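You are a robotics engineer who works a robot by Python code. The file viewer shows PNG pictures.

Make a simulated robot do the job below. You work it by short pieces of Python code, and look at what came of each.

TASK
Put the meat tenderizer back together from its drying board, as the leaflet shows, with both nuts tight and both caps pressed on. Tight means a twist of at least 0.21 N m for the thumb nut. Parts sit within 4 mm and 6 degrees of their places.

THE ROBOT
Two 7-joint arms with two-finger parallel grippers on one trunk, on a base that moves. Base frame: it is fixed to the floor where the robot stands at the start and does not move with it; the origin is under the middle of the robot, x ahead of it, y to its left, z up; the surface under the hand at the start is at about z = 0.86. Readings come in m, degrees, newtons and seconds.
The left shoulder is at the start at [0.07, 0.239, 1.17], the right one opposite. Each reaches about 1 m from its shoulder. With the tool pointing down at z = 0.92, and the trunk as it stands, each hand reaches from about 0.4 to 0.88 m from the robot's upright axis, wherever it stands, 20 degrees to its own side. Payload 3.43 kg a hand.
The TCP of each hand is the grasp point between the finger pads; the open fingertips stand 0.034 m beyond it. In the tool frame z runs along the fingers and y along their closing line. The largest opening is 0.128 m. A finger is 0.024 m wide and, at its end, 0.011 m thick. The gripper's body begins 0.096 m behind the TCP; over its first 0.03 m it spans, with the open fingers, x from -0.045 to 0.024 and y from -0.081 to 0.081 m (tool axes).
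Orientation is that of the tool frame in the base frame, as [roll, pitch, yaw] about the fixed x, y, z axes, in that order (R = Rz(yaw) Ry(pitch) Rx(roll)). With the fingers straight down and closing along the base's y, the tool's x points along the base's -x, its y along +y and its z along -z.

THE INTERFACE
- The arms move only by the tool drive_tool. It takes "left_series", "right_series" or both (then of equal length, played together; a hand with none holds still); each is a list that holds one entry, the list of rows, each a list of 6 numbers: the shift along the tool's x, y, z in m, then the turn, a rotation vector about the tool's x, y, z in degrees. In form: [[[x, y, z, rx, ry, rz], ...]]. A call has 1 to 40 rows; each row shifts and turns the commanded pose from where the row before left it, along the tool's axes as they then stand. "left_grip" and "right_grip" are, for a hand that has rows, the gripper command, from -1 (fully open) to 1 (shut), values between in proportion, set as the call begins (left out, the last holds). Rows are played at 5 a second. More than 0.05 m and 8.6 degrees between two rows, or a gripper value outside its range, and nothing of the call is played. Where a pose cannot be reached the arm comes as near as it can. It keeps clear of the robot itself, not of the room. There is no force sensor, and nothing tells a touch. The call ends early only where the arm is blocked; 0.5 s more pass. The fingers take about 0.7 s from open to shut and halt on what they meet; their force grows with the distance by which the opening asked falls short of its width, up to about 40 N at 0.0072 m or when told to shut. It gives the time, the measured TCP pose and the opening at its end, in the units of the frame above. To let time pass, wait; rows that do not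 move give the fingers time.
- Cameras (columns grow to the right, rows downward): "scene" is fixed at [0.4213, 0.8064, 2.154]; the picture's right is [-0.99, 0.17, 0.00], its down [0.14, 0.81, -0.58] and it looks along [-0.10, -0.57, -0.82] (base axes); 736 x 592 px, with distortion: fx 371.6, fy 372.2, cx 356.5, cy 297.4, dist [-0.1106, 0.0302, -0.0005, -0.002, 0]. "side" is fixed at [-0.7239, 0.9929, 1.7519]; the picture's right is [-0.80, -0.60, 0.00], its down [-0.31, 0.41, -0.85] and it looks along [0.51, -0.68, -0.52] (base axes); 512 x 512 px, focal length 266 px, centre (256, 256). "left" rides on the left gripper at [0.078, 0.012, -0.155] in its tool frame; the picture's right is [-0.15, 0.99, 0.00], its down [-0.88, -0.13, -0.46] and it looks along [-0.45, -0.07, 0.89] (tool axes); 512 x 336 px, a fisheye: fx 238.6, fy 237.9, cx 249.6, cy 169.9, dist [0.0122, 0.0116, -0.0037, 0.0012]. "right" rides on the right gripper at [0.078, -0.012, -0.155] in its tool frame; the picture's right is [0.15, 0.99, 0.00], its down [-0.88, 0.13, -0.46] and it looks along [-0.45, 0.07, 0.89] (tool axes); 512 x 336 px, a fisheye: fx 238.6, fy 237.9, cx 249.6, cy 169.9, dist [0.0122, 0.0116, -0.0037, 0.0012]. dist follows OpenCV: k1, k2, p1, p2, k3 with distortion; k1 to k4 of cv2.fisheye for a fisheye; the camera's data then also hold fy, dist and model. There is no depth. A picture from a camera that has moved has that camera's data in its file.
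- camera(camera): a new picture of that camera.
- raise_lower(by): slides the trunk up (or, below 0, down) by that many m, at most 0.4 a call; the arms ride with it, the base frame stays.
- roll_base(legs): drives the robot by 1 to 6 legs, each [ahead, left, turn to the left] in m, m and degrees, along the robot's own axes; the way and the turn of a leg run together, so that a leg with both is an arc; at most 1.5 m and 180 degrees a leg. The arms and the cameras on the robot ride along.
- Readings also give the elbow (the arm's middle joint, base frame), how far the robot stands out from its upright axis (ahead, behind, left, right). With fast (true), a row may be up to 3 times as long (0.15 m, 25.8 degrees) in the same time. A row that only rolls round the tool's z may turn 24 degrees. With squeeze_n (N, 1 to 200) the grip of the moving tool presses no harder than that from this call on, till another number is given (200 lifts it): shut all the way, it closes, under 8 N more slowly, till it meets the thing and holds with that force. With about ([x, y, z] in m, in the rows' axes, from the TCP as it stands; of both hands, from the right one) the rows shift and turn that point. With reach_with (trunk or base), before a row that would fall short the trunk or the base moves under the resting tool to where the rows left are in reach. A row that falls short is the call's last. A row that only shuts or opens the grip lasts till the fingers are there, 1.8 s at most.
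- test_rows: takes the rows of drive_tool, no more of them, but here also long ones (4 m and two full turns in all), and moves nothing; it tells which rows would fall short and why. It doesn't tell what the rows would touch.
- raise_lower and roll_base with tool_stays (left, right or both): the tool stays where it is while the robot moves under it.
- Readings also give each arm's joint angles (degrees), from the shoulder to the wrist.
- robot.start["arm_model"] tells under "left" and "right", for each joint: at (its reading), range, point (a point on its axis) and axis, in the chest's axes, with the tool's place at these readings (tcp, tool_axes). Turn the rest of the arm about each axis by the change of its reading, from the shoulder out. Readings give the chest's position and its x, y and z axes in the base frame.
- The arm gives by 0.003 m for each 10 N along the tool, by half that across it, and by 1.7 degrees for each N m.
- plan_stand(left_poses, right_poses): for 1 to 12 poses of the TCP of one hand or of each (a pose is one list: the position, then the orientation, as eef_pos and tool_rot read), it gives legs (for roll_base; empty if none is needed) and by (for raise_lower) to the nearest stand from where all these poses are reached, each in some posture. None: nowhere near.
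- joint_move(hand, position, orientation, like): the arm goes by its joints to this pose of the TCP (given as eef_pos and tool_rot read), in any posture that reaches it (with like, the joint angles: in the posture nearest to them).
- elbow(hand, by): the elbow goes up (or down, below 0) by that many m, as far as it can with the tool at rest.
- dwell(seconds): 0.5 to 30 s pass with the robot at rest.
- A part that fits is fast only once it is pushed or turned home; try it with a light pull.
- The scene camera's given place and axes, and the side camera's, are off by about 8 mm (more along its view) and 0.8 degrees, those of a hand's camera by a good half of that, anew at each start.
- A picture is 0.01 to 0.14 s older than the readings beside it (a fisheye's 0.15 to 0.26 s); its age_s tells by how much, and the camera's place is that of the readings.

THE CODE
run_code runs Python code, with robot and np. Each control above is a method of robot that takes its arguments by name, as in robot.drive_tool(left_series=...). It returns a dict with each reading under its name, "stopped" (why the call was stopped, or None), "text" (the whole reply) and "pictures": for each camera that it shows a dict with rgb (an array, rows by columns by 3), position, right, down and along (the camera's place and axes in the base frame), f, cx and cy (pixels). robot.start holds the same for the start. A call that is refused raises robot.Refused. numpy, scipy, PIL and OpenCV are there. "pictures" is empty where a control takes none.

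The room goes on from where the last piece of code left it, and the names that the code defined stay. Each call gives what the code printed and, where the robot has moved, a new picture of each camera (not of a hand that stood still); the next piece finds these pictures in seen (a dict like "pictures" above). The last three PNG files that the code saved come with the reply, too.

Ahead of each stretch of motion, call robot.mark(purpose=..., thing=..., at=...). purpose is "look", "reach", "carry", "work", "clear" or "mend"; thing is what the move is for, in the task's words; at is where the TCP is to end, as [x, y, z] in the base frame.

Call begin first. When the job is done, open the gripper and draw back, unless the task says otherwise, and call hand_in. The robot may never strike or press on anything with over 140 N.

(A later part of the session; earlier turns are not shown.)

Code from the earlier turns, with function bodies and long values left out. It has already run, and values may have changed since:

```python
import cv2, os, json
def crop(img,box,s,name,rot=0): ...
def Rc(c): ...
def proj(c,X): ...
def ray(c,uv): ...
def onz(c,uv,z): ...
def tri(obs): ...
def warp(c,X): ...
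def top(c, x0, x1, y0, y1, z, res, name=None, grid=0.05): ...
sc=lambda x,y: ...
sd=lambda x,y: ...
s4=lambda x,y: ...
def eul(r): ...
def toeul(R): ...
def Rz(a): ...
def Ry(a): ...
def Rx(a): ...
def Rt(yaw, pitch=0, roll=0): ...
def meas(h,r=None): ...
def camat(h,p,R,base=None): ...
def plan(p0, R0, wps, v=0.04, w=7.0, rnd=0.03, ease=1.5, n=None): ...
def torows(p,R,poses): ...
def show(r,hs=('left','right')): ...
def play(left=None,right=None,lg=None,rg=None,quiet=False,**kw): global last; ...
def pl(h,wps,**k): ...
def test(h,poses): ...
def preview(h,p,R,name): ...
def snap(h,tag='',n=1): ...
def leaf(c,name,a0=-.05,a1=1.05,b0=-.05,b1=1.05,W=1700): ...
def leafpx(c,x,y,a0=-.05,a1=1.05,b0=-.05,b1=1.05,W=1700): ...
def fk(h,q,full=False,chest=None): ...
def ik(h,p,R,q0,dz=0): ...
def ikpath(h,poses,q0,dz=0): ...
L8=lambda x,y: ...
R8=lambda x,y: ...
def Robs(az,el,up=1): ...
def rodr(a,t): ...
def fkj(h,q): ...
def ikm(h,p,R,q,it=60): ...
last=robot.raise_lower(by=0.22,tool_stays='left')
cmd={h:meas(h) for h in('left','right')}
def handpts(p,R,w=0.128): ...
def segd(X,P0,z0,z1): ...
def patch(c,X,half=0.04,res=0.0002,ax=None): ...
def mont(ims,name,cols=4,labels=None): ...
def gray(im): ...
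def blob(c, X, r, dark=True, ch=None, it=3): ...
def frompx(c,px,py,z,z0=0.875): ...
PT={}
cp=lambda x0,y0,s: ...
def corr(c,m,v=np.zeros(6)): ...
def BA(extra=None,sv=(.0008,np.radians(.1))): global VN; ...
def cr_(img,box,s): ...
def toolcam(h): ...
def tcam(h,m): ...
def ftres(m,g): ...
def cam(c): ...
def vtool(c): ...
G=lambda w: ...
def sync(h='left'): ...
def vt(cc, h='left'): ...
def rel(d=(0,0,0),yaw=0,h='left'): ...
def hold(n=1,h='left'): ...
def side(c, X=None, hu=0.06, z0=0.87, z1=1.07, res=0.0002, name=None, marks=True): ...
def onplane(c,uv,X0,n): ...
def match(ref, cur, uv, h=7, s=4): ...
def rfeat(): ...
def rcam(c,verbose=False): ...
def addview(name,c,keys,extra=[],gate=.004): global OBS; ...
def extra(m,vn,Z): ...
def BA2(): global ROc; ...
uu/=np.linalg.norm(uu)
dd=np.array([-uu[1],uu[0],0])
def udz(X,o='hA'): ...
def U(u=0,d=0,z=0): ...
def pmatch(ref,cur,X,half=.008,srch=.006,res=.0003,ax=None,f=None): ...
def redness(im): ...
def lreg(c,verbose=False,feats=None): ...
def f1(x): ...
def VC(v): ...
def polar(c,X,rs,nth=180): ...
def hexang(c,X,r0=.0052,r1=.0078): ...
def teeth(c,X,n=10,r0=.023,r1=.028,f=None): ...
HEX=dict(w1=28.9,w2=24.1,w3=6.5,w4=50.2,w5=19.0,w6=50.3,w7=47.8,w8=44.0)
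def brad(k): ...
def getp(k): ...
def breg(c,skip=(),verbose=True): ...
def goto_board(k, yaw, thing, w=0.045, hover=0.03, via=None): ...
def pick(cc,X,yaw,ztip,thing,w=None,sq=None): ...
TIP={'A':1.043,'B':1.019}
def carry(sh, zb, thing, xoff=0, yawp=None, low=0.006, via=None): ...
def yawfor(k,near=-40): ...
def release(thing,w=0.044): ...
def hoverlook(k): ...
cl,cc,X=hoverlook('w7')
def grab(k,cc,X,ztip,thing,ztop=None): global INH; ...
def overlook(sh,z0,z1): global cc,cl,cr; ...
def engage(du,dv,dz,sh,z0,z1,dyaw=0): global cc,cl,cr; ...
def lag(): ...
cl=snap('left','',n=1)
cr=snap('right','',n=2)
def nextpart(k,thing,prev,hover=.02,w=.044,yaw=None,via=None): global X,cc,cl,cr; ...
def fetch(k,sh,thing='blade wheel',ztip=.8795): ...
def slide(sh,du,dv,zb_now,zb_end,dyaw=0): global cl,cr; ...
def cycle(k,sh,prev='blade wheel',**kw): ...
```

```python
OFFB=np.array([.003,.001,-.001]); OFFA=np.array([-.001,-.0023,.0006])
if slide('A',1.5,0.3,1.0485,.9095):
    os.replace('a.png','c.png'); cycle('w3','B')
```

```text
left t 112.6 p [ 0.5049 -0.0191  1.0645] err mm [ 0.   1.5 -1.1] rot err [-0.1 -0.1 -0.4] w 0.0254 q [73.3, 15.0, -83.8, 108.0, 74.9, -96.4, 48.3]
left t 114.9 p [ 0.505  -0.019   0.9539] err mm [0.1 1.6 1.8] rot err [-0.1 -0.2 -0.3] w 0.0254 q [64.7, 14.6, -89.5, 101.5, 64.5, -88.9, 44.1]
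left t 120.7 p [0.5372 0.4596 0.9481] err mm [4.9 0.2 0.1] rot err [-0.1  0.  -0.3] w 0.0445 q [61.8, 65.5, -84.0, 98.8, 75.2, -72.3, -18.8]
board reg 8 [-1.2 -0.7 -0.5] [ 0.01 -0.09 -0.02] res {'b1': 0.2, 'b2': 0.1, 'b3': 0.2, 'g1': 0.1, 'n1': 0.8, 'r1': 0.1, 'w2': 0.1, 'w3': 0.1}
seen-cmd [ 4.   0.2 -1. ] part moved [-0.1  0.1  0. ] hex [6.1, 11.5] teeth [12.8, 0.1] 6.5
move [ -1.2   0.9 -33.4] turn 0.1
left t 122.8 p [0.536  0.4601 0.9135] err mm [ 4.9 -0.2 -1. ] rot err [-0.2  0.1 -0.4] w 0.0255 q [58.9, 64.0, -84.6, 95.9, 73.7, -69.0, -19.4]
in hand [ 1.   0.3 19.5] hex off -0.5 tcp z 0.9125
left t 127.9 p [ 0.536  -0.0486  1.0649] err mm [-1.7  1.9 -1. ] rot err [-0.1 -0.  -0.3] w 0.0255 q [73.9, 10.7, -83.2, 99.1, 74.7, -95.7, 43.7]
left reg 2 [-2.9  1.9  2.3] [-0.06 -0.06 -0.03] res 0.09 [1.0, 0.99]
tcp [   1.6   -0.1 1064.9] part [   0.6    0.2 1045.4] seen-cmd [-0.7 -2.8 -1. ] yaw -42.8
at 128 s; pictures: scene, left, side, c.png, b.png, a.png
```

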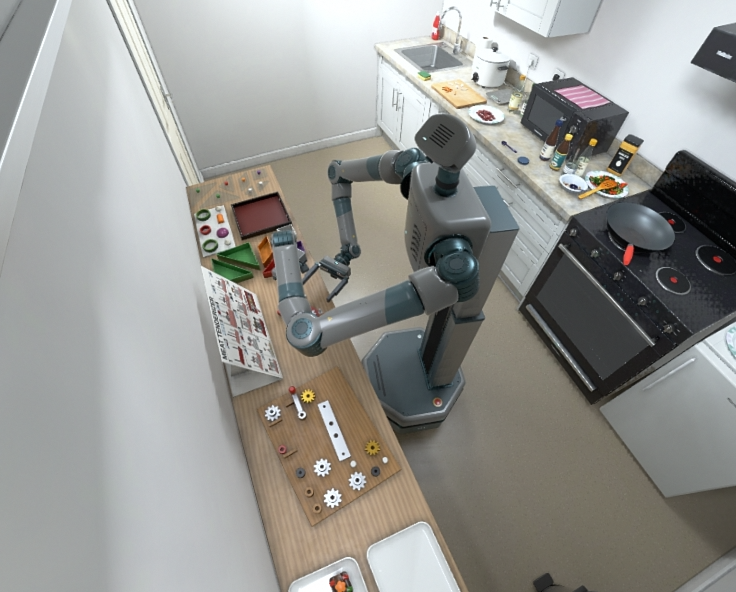

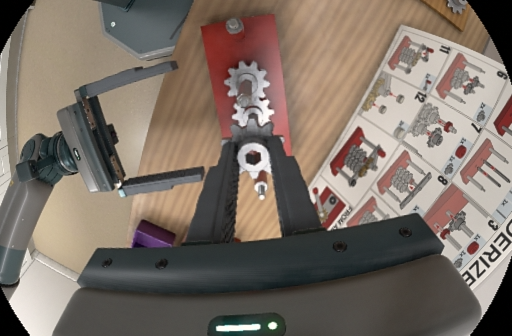

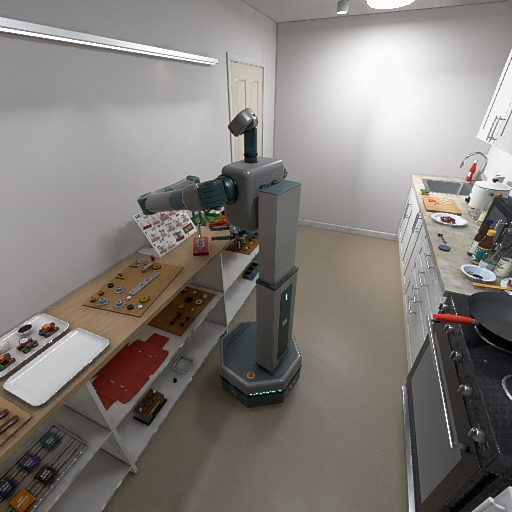

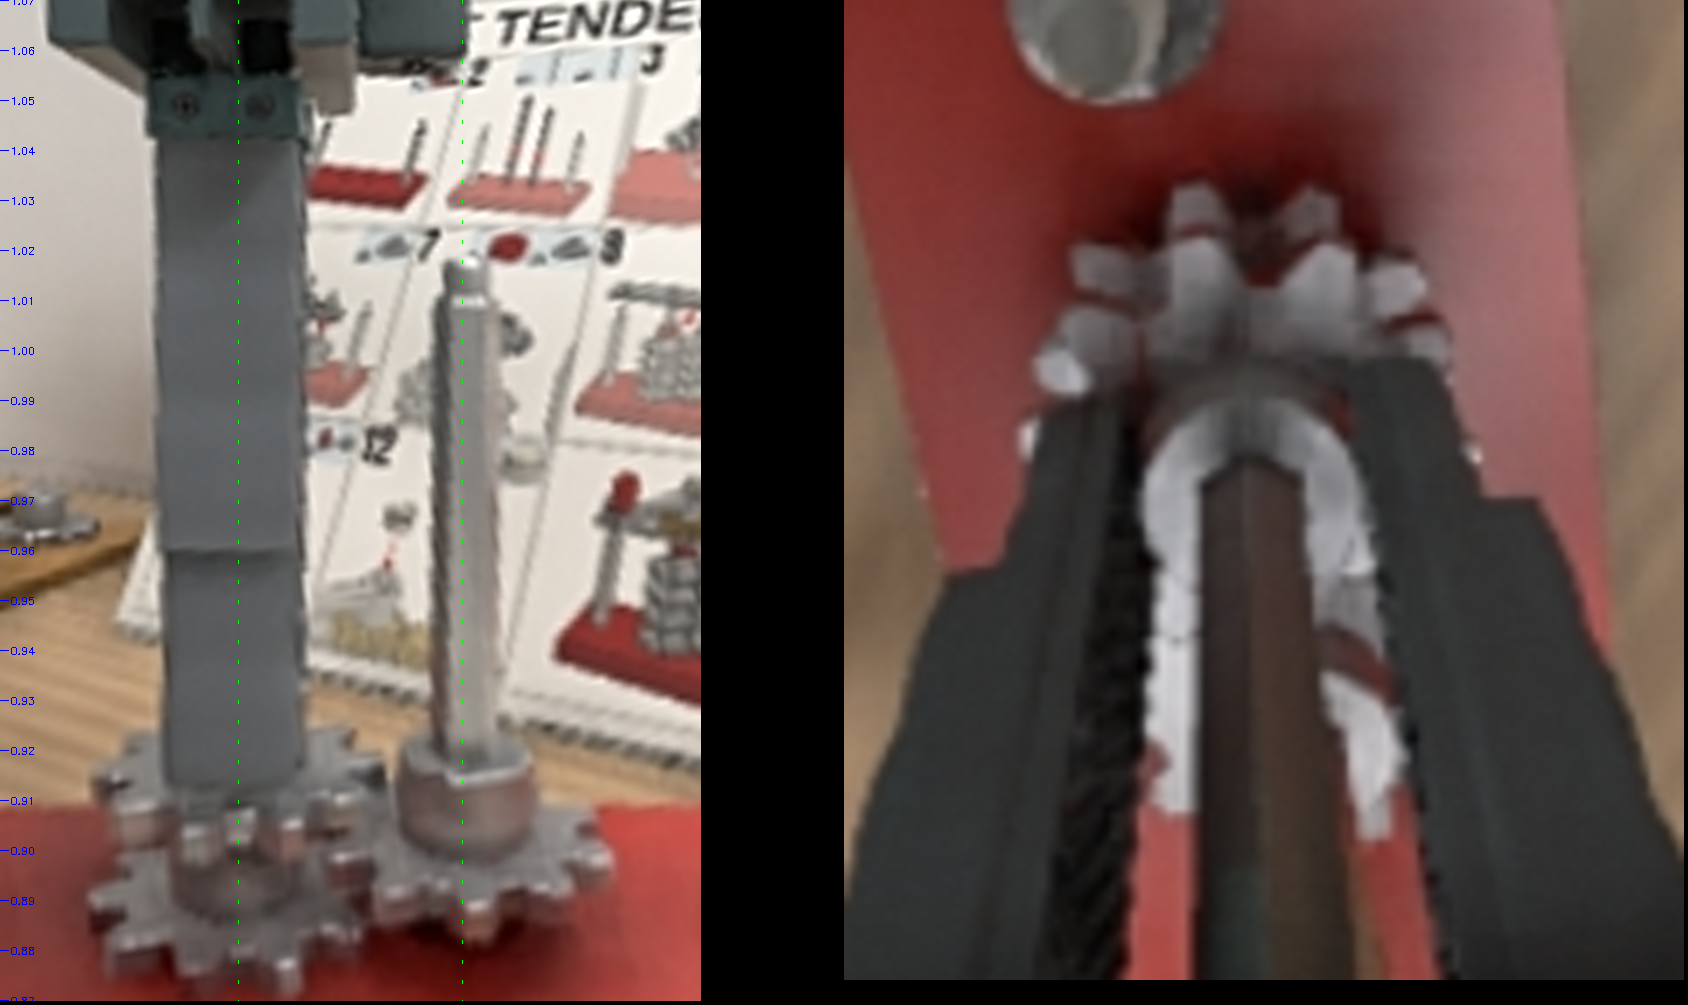

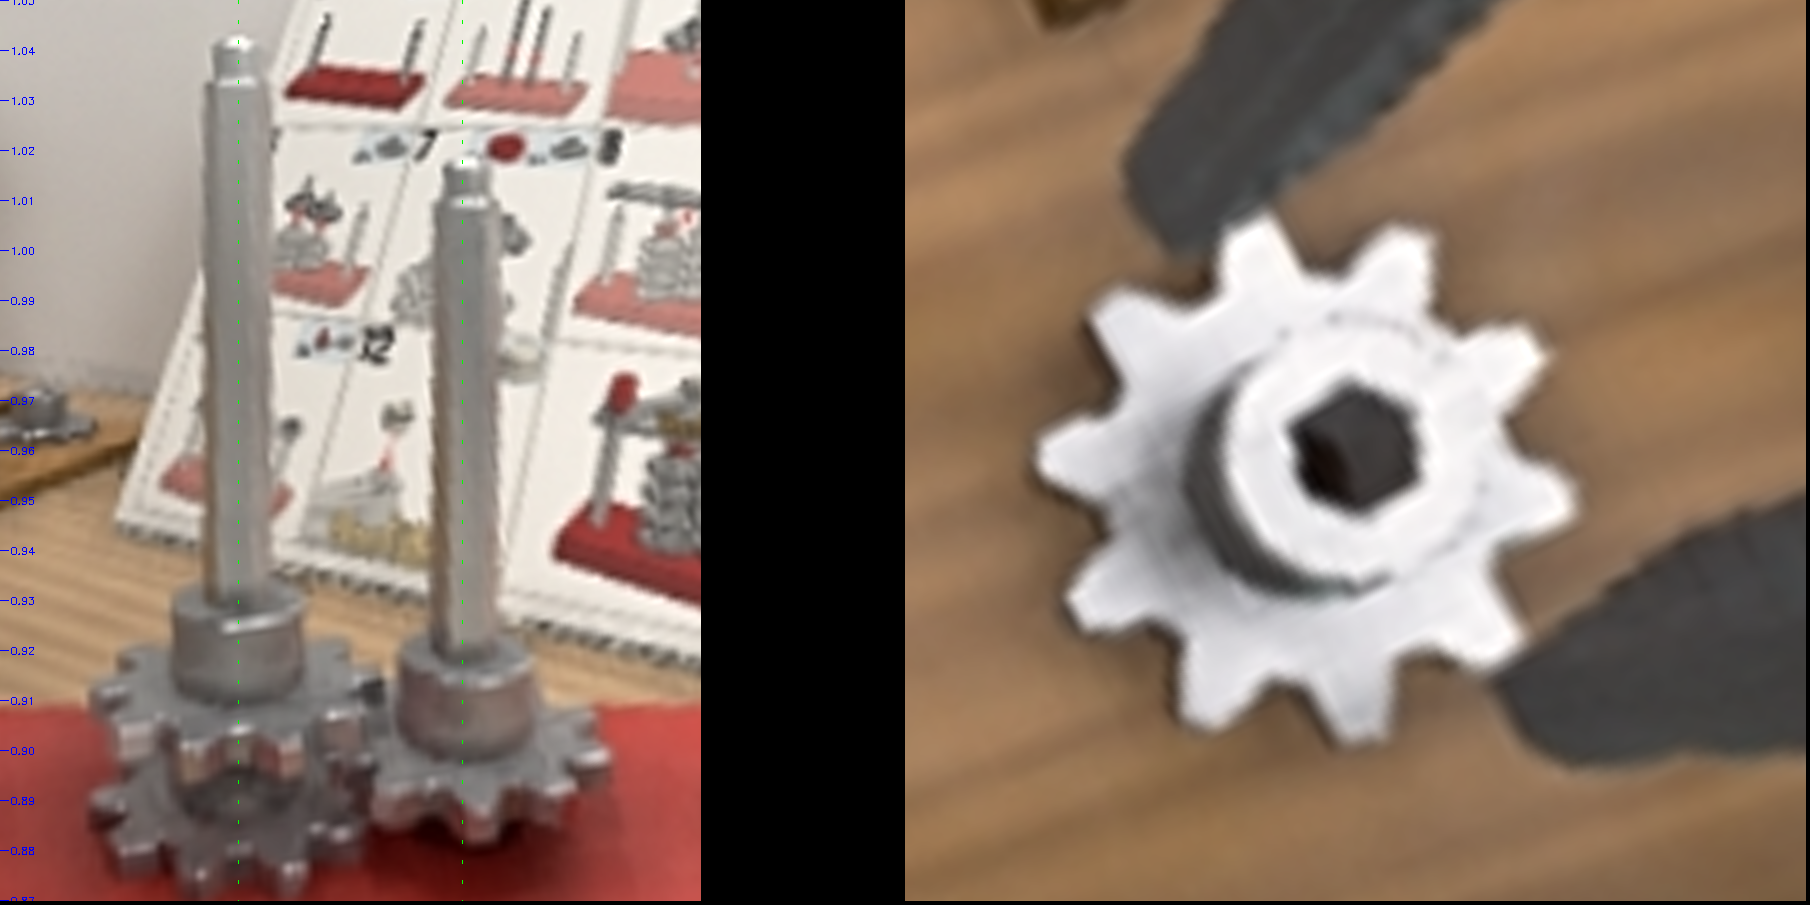

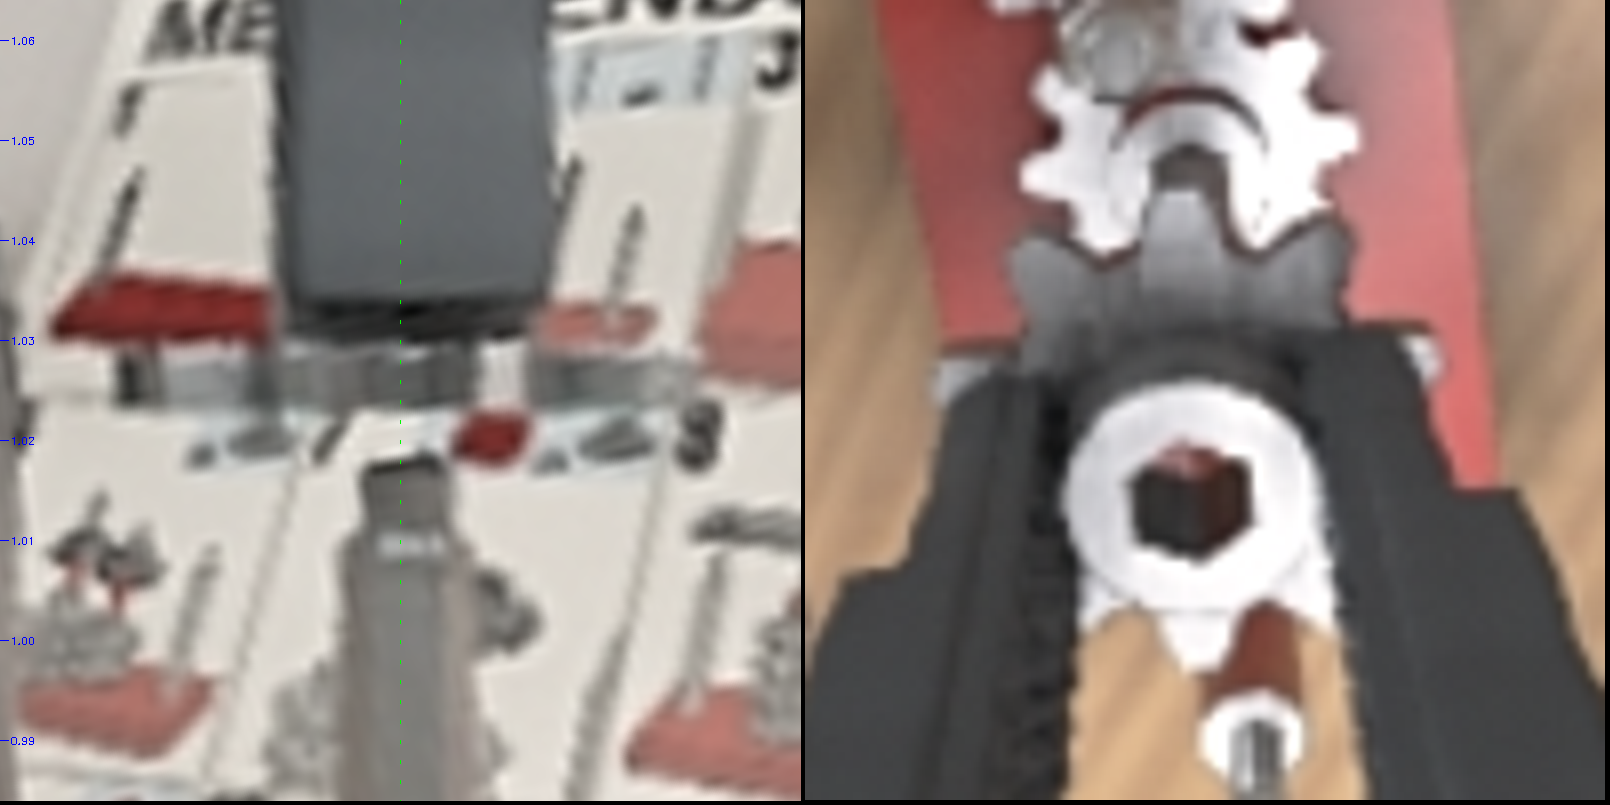

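```python
if slide('B',-0.2,-0.1,1.023,.920):
    cycle('w2','A')
```

```text
left t 129.4 p [ 0.536  -0.0483  1.0418] err mm [-1.5  2.1 -0.1] rot err [-0.1 -0.  -0.3] w 0.0255 q [72.1, 10.7, -84.4, 98.1, 72.7, -94.2, 42.9]
left t 131.2 p [ 0.5368 -0.0496  0.9628] err mm [-0.7  0.8 -0.1] rot err [-0.1 -0.  -0.3] w 0.0255 q [67.1, 10.2, -89.0, 93.4, 67.2, -88.0, 40.4]
right reg 17 [ 1.1  1.4 -1.5] [ 0.08 -0.03  0.05] max res 0.62
left t 137.0 p [0.5091 0.5535 0.9457] err mm [ 3.7  2.2 -2.3] rot err [ 0.2 -0.1 -0.3] w 0.0442 q [58.8, 73.3, -82.0, 94.1, 79.0, -68.6, -13.9]
board reg 8 [ 0.  -0.8  0.9] [ 0.02 -0.18  0.01] res {'b1': 0.1, 'b2': 0.0, 'b3': 0.0, 'g1': 0.2, 'k1': 0.1, 'w1': 0.0, 'w2': 0.1, 'w4': 0.1}
seen-cmd [ 3.8  0.9 -2.2] part moved [0.  0.1 0. ] hex [25.2, 11.6] teeth [18.4, 0.1] 24.1
move [ -0.7   0.2 -32.3] turn 0.3
left t 139.7 p [0.5094 0.5528 0.9127] err mm [ 4.8  1.3 -3. ] rot err [ 0.1 -0.1 -0.6] w 0.0256 q [56.0, 71.2, -82.6, 91.1, 78.0, -65.3, -14.4]
in hand [ 2.   0.  19.2] hex off 0.7 tcp z 0.9122
left t 144.8 p [ 0.5027 -0.0199  1.0893] err mm [-2.2  0.5 -0.3] rot err [-0.2 -0.2 -0.6] w 0.0256 q [74.9, 14.8, -81.9, 109.0, 77.1, -98.4, 49.1]
left reg 3 [-1.9  1.5 -0.2] [-0.07 -0.03 -0.02] res 0.12 [1.0, 0.99, 0.96]
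tcp [   0.5   -0.3 1089.8] part [  -1.4   -0.2 1070.6] seen-cmd [-1.9 -1.9  0.3] yaw -43.0
at 145 s; pictures: scene, left, side, b.png, a.png
```

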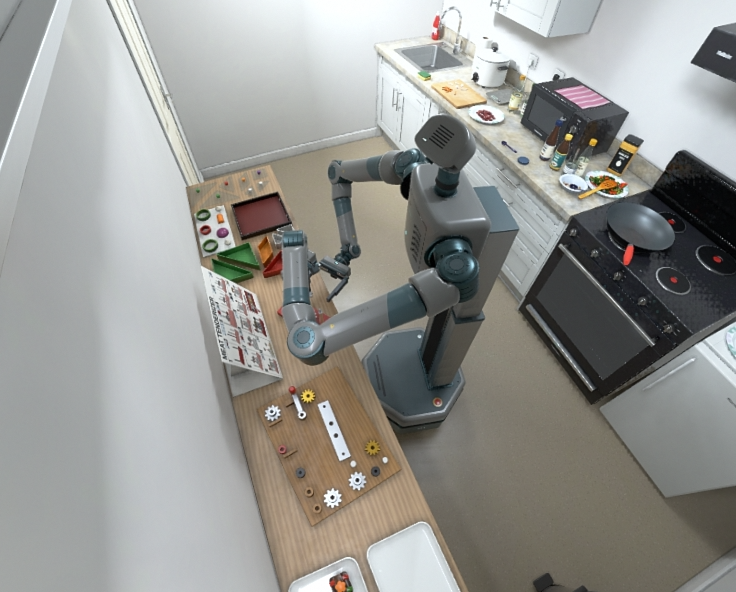

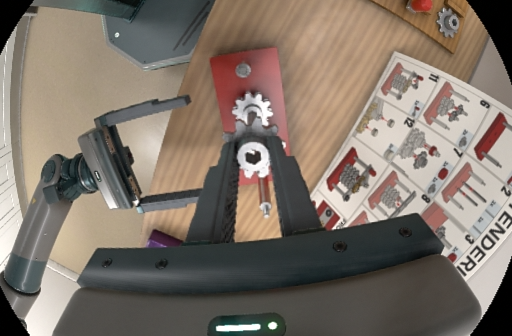

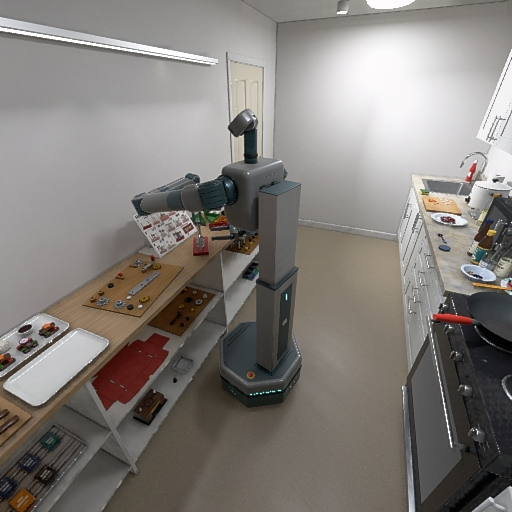

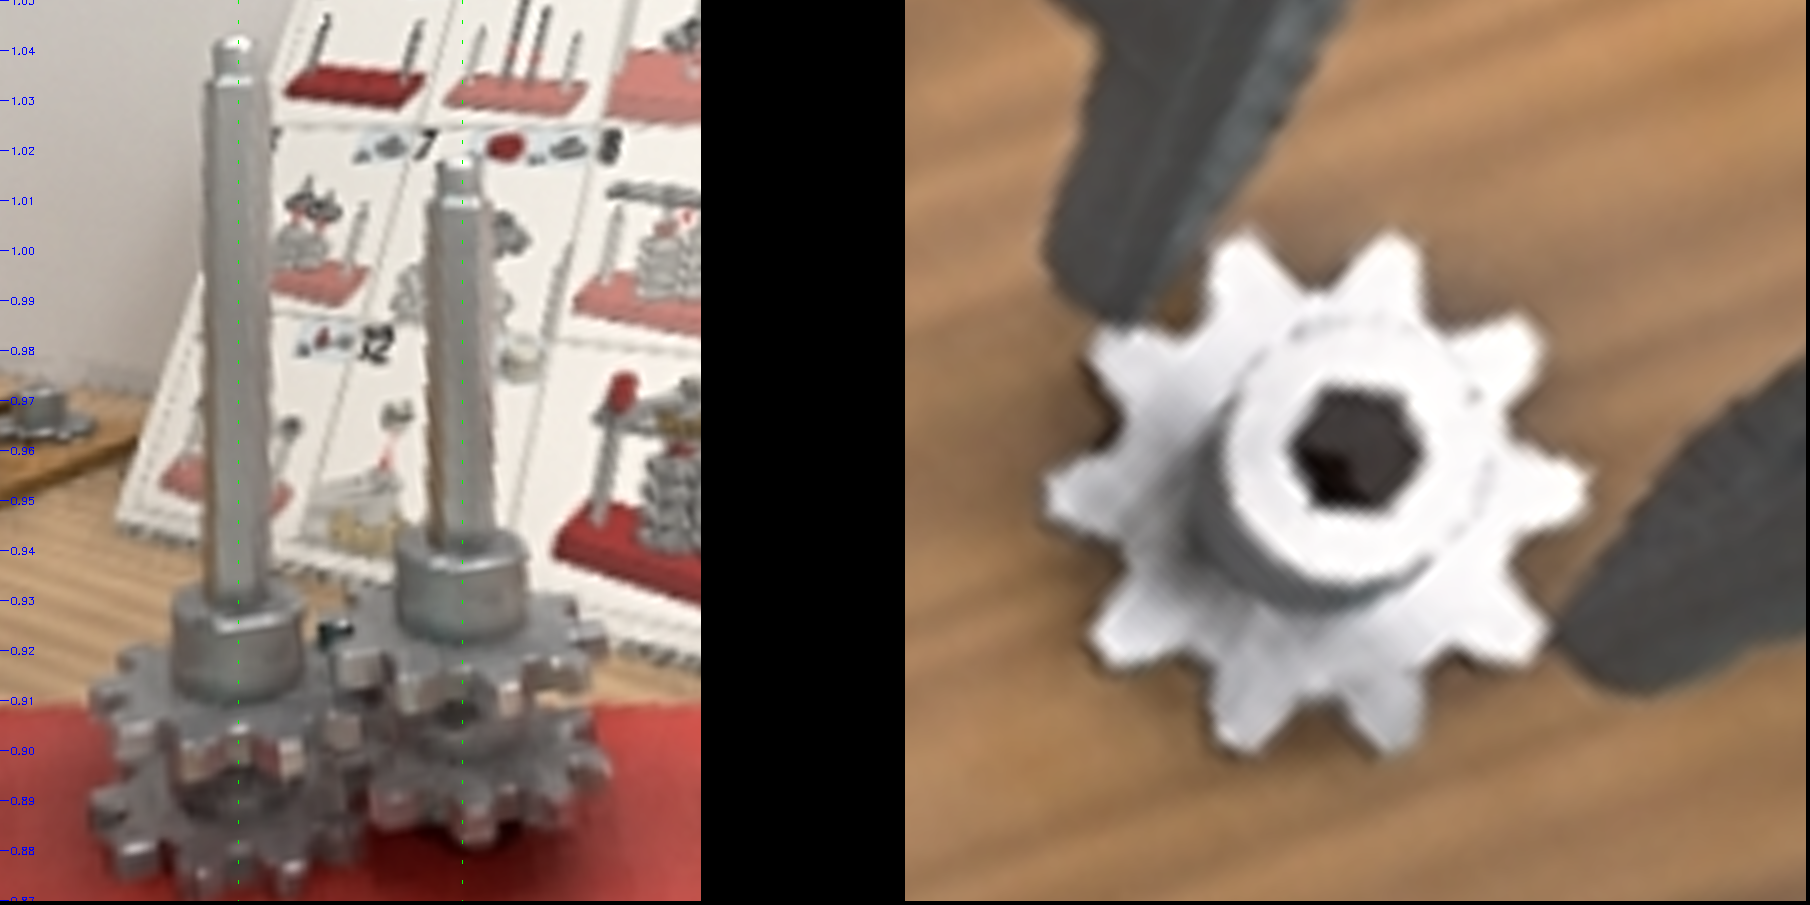

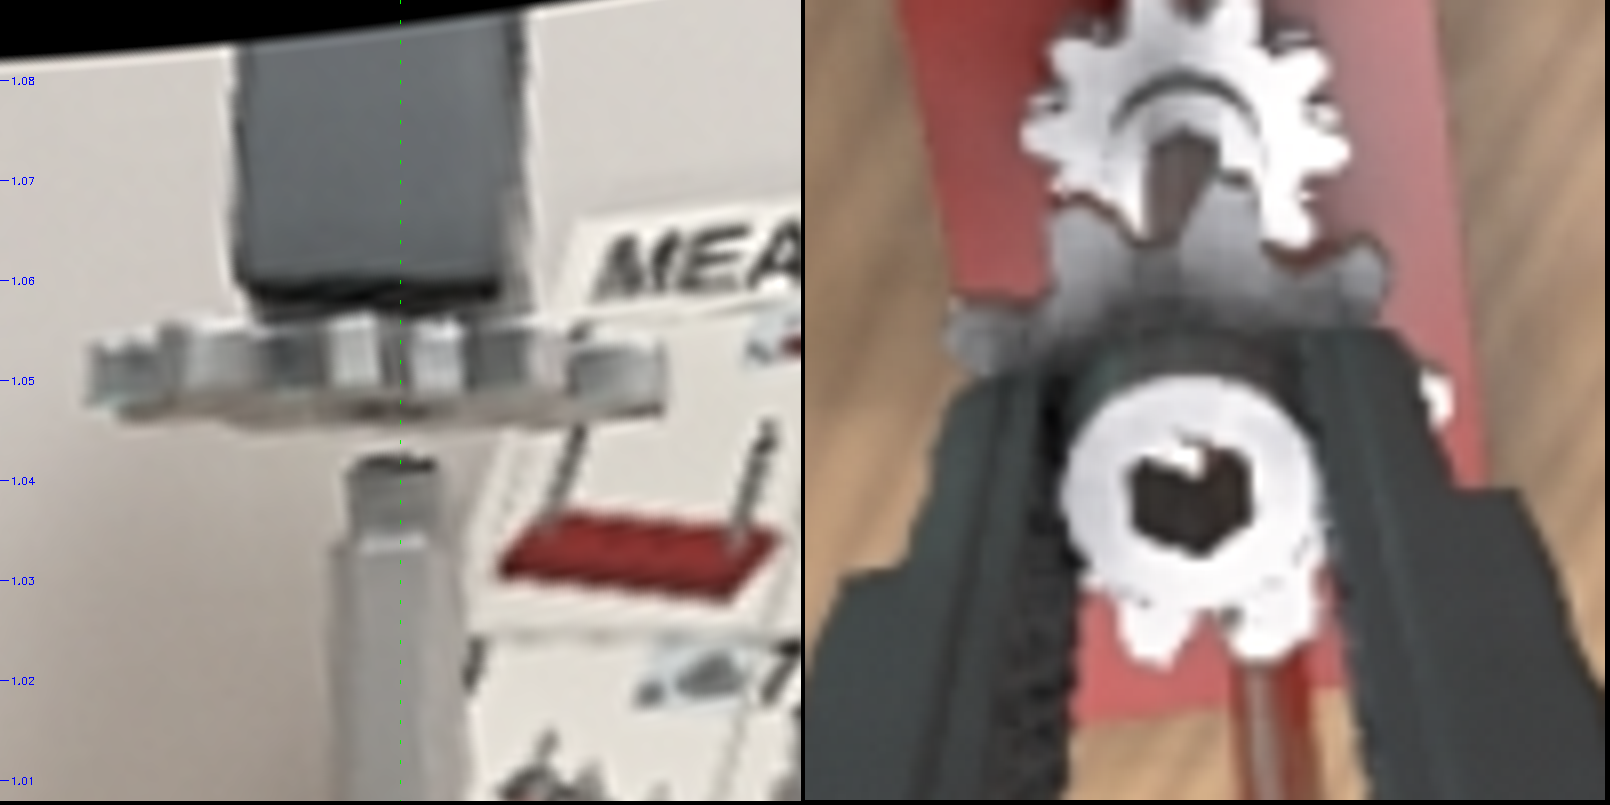

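```python
OFFB=np.array([.004,.001,-.002])
if slide('A',1.4,0.0,1.047,.931):
    cycle('w4','B')
```

```text
left t 146.3 p [ 0.5044 -0.0202  1.0643] err mm [-1.6  1.2 -1.3] rot err [-0.1 -0.1 -0.6] w 0.0256 q [73.1, 14.8, -83.3, 108.0, 74.7, -96.9, 48.1]
left t 148.4 p [ 0.5046 -0.0212  0.9731] err mm [-1.4  0.2 -0.5] rot err [-0.1 -0.1 -0.6] w 0.0256 q [66.4, 14.6, -88.8, 102.7, 66.4, -90.2, 44.7]
left t 155.2 p [0.4035 0.61   0.9484] err mm [ 5.8  1.  -0.6] rot err [-0.1  0.2 -0.3] w 0.0447 q [52.8, 87.1, -84.1, 102.1, 80.7, -59.9, -52.7]
board reg 6 [-2.  -2.2  0.7] [-0.13  0.01 -0.06] res {'b1': 0.1, 'k1': 0.1, 'n1': 0.3, 'n2': 0.1, 'w1': 0.1, 'w4': 0.1}
seen-cmd [ 3.9  1.5 -2.6] part moved [-0.1 -0.   0. ] hex [52.0, 9.0] teeth [20.0, 0.1] 50.2
move [  0.   -0.6 -32.8] turn 0.2
left t 157.2 p [0.4026 0.6082 0.913 ] err mm [ 4.9 -0.2 -3.1] rot err [-0.1  0.1 -0.5] w 0.0254 q [50.0, 84.6, -85.4, 99.3, 79.4, -55.9, -52.4]
in hand [ 1.6  0.4 19.9] hex off 0.8 tcp z 0.9129
left t 163.2 p [ 0.5351 -0.0493  1.0673] err mm [-3.1  1.6  1. ] rot err [-0.1  0.1 -0.3] w 0.0254 q [74.4, 10.6, -83.8, 99.4, 75.1, -95.4, 44.3]
left reg 2 [-1.8  1.4  1.7] [-0.05 -0.04 -0.01] res 0.08 [1.0, 0.99]
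tcp [  -0.1   -1.1 1065.4] part [  -1.7   -0.7 1045.5] seen-cmd [-3.  -1.9 -0.9] yaw -42.8
at 163 s; pictures: scene, left, side, b.png, a.png
```

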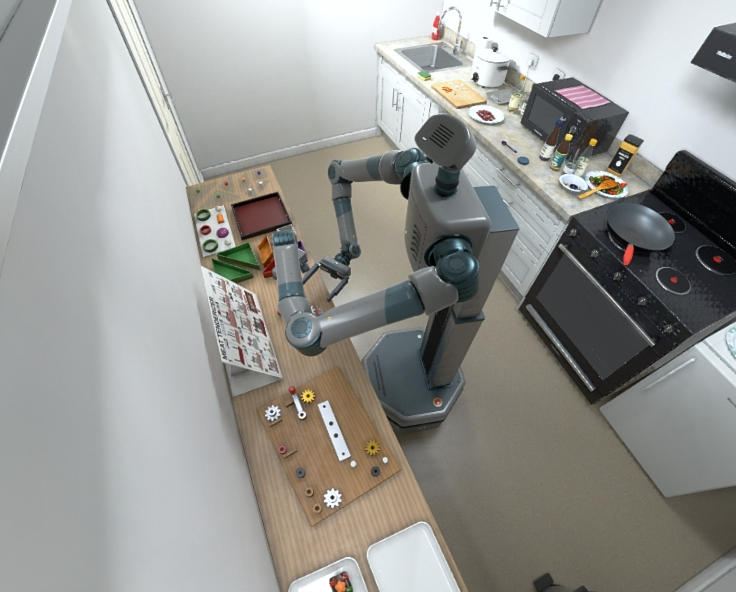

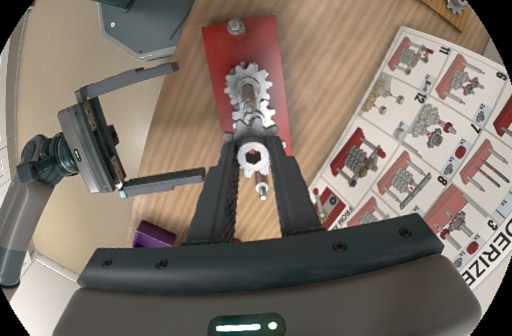

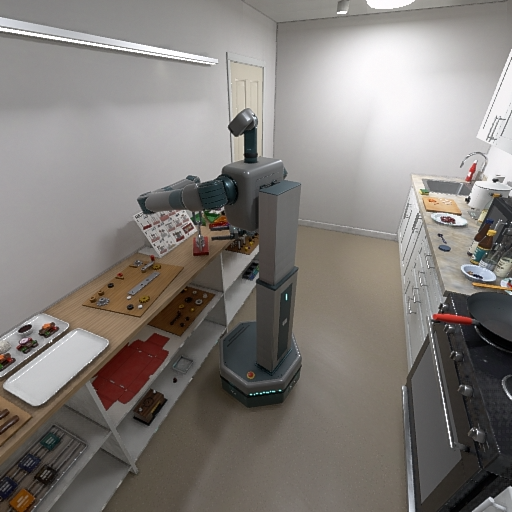

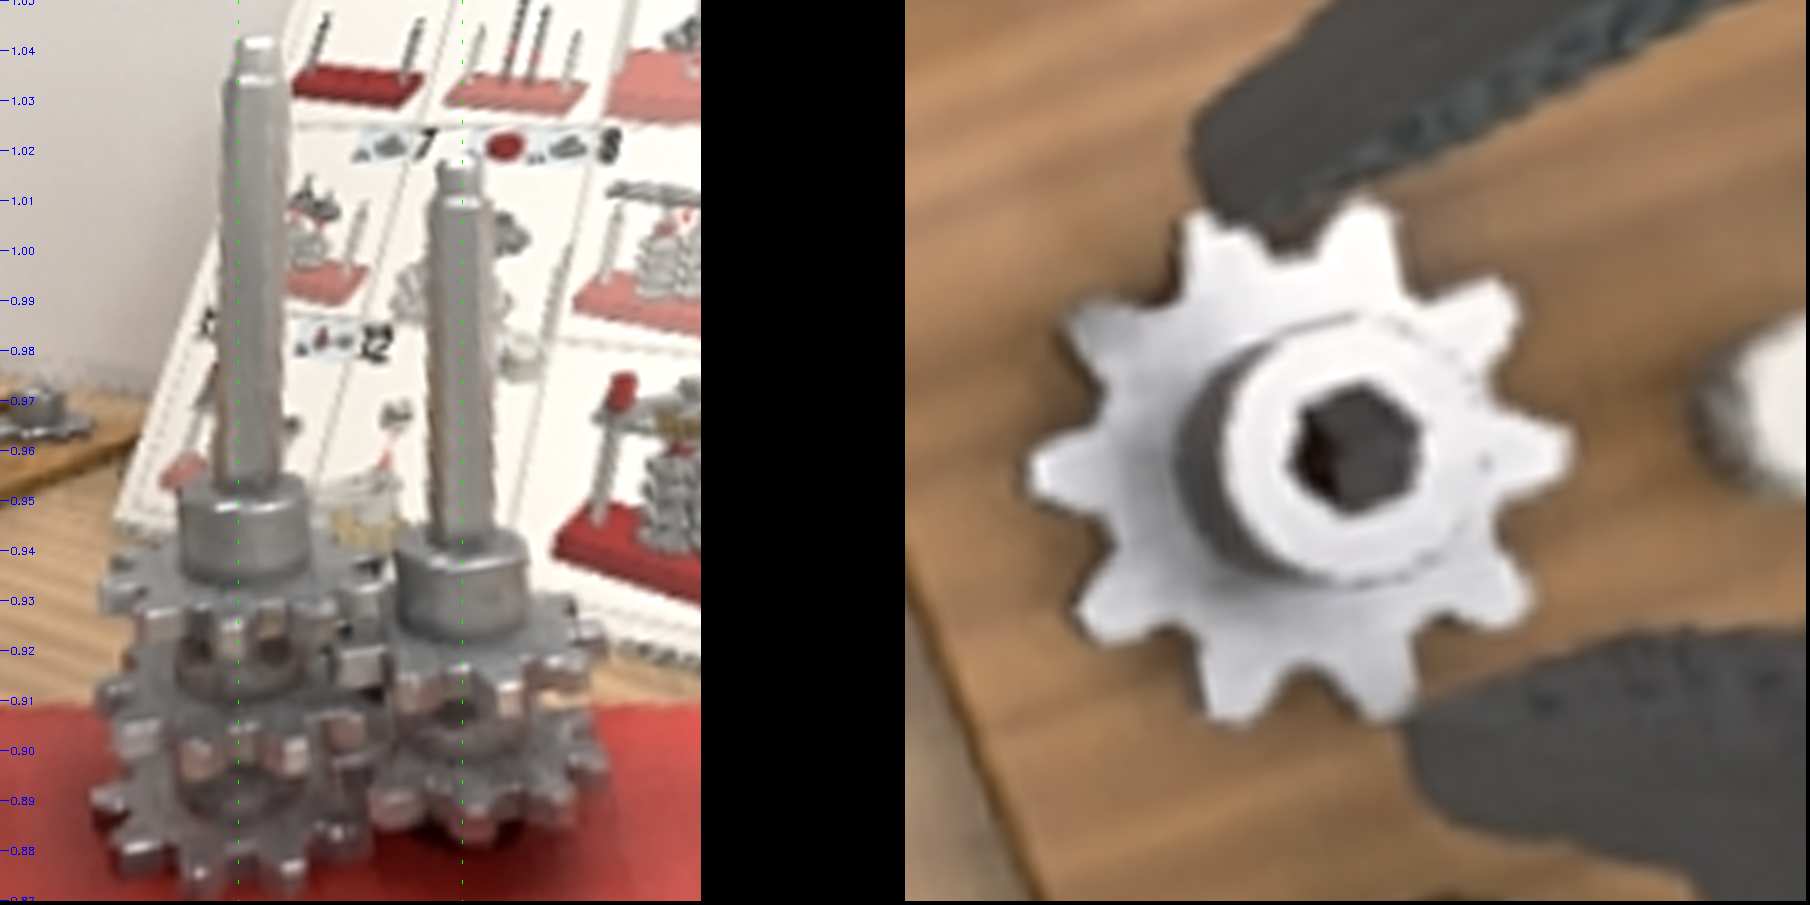

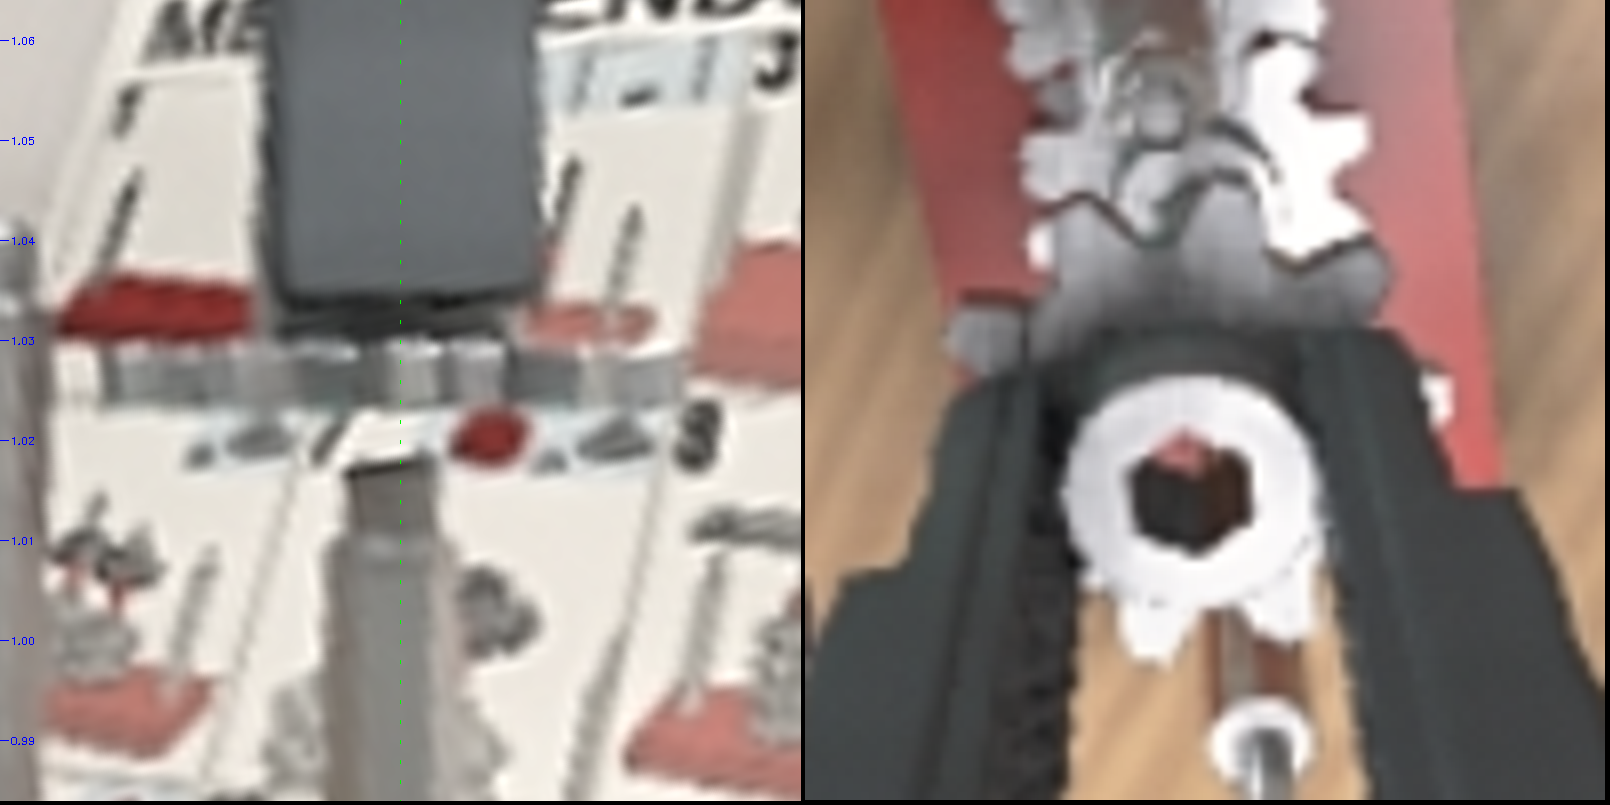

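```python
ok=slide('B',0.2,0.5,1.0232,.942)
cc=lreg(cl,True)
mont([side(cr,hu=.07,z0=.87,z1=1.07,res=.0002),patch(cc,PT['hA']*[1,1,0]+[0,0,1.043],.02,.00004,ax=(uu,-dd))],'a.png')
```

```text
left t 164.7 p [ 0.5376 -0.0496  1.0426] err mm [-1.1  1.1  0.5] rot err [ 0.1  0.1 -0.3] w 0.0254 q [72.6, 10.4, -85.0, 97.9, 73.1, -93.8, 43.2]
left t 166.2 p [ 0.5376 -0.0511  0.9842] err mm [-1.1 -0.4 -0.9] rot err [-0.   0.  -0.5] w 0.0254 q [68.3, 10.1, -87.7, 94.7, 68.3, -90.0, 41.2]
left reg 1 [-1.8 -0.  -0.6] [ 0.01 -0.03 -0.02] res 0.03 [0.99]
at 166 s; pictures: scene, left, side
```

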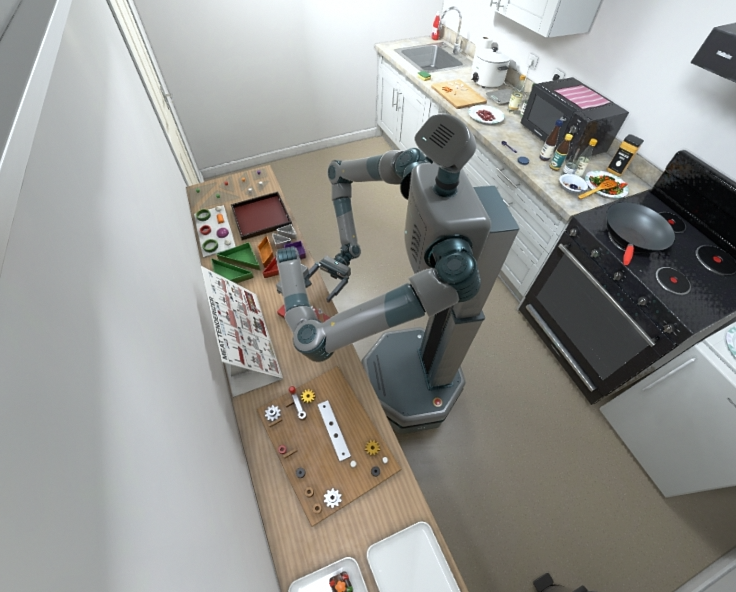

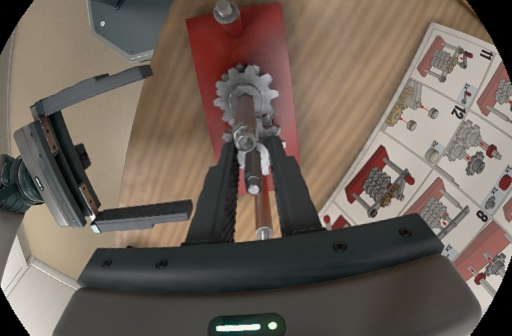

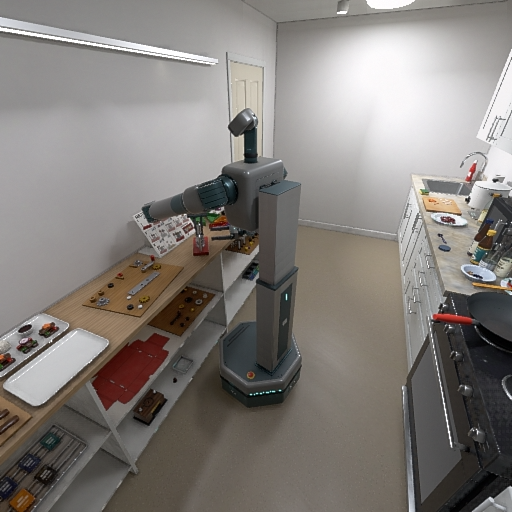

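View /workdir/runs/start0/a.png

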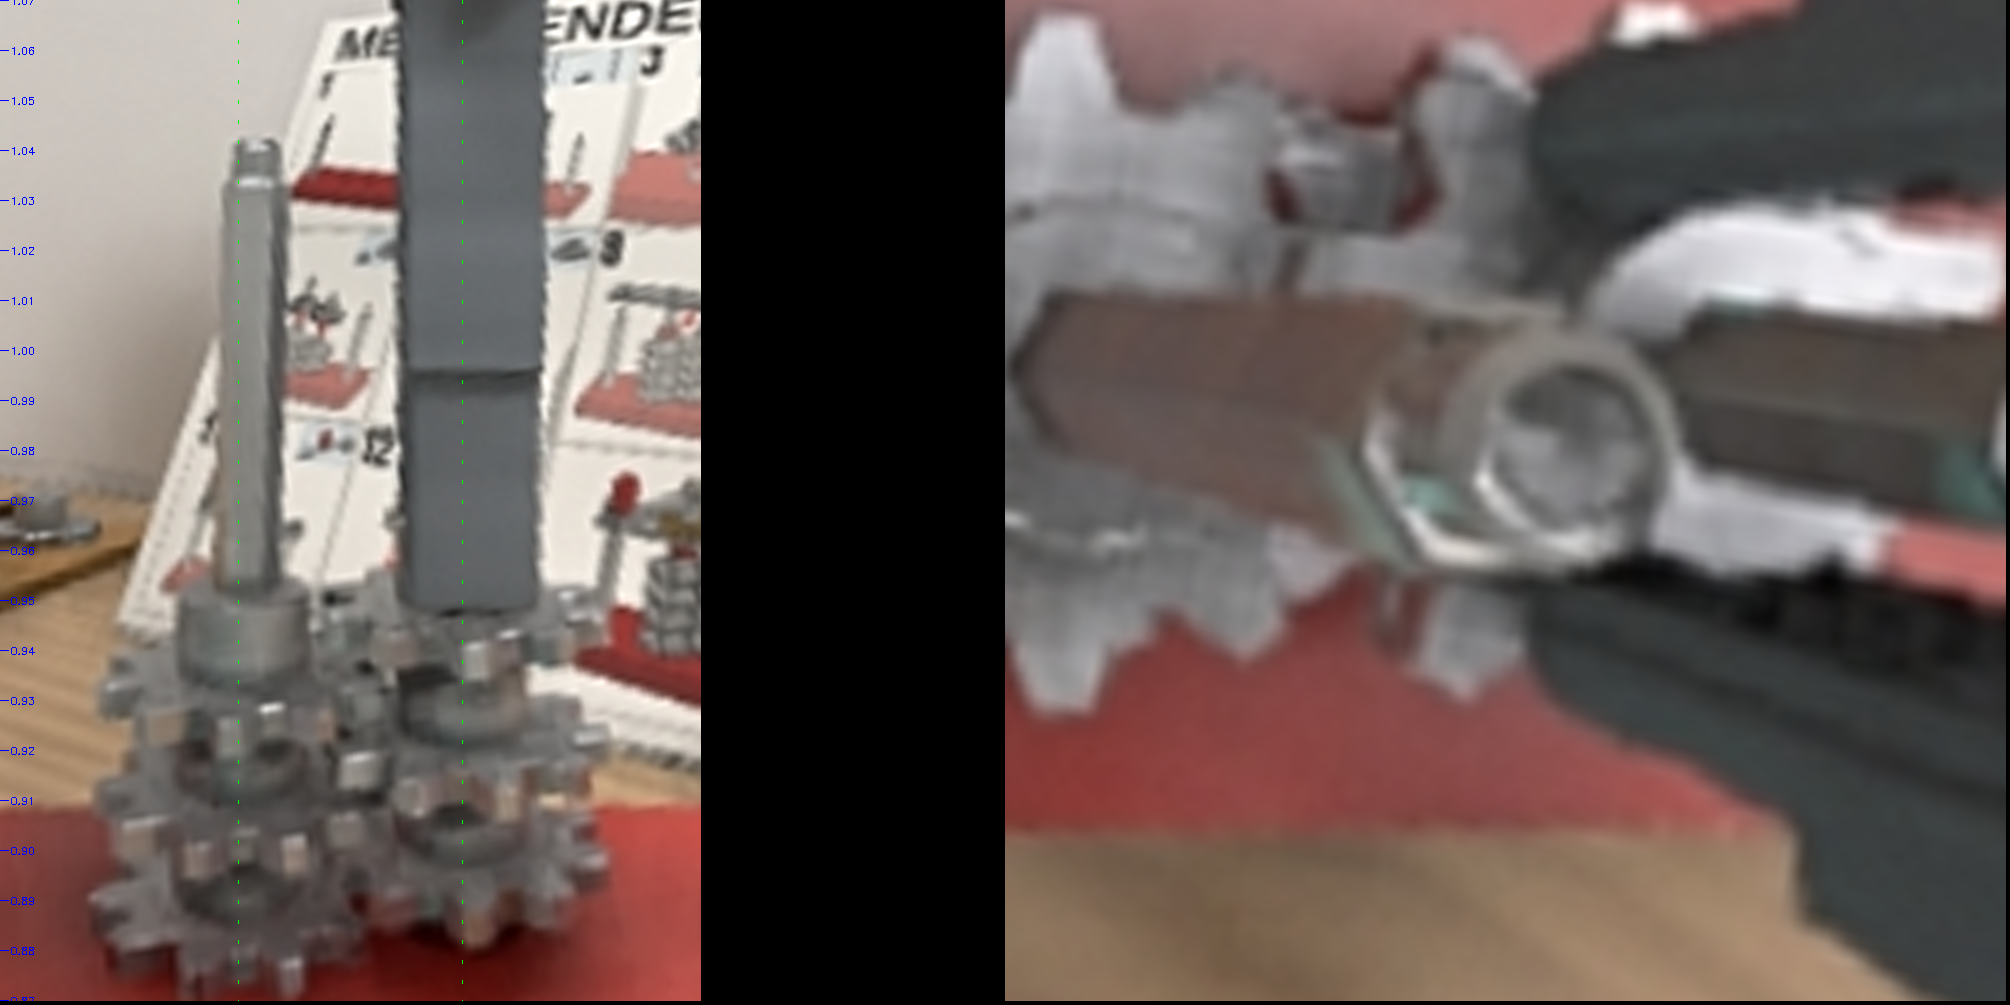

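```python
TOFF={'A':U(3.4,2.3),'B':U(-.5,0)}
OFFA=np.array([-.002,-.002,0.])
_carry=carry
def carry(sh,zb,thing,xoff=0,yawp=None,low=.006,via=None):
    global OFFA
    o=OFFA; OFFA=OFFA-TOFF.get(sh,0)
    try: return _carry(sh,zb,thing,xoff,yawp,low,via)
    finally: OFFA=o
def fetch(k,sh,thing='blade wheel',ztip=.8795,**kw):
    c=grab(k,cc,X,ztip,thing)
    assert abs(INH['x'][0])<.005 and last['left_gripper_width']>.02
    ps=carry(sh,INH['zb'],thing,xoff=INH['x'][0],**kw)
    t=robot.test_rows(left_series=[torows(*cmd['left'],ps)])['text']; assert t.startswith('every'),t
    play(left=ps); overlook(sh,TIP[sh]-.035,TIP[sh]+.045)
cycle('w1','A')
```

```text
left t 172.9 p [0.4883 0.6492 0.9479] err mm [ 6.5  1.2 -1. ] rot err [-0.2  0.  -0.5] w 0.0443 q [60.3, 77.8, -85.0, 83.8, 86.3, -65.4, -25.0]
board reg 5 [-0.4 -1.7 -1.6] [0.06 0.04 0.04] res {'b1': 0.1, 'b2': 0.1, 'g1': 0.1, 'n2': 0.1, 'w1': 0.1}
seen-cmd [ 5.6  1.8 -2.3] part moved [0.  0.1 0. ] hex [28.9, 12.1] teeth [11.0, 0.1] 28.9
right reg 19 [-0.4  0.1 -0.6] [-0.03 -0.01  0.  ] max res 0.68
move [ -1.6  -0.7 -33.2] turn 0.2
left t 175.2 p [0.4855 0.6479 0.9145] err mm [ 5.3  0.6 -1.3] rot err [-0.3 -0.1 -0.7] w 0.0253 q [57.2, 76.0, -85.6, 81.4, 86.2, -61.5, -25.5]
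in hand [-0.2  0.1 20.9] hex off -0.0 tcp z 0.9138
left t 180.8 p [ 0.509  -0.0198  1.0929] err mm [0.3 0.4 1.1] rot err [-0.3 -0.2 -0.5] w 0.0253 q [77.2, 14.9, -82.8, 108.4, 79.0, -97.1, 48.9]
left reg 3 [-3.4  1.4  0. ] [-0.06 -0.05  0.  ] res 0.16 [1.0, 0.99, 0.98]
tcp [   5.1    3.4 1092.9] part [   5.5    3.5 1072. ] seen-cmd [ 0.2 -2.6  1.1] yaw -42.9
at 181 s; pictures: scene, left, side, b.png, a.png
```

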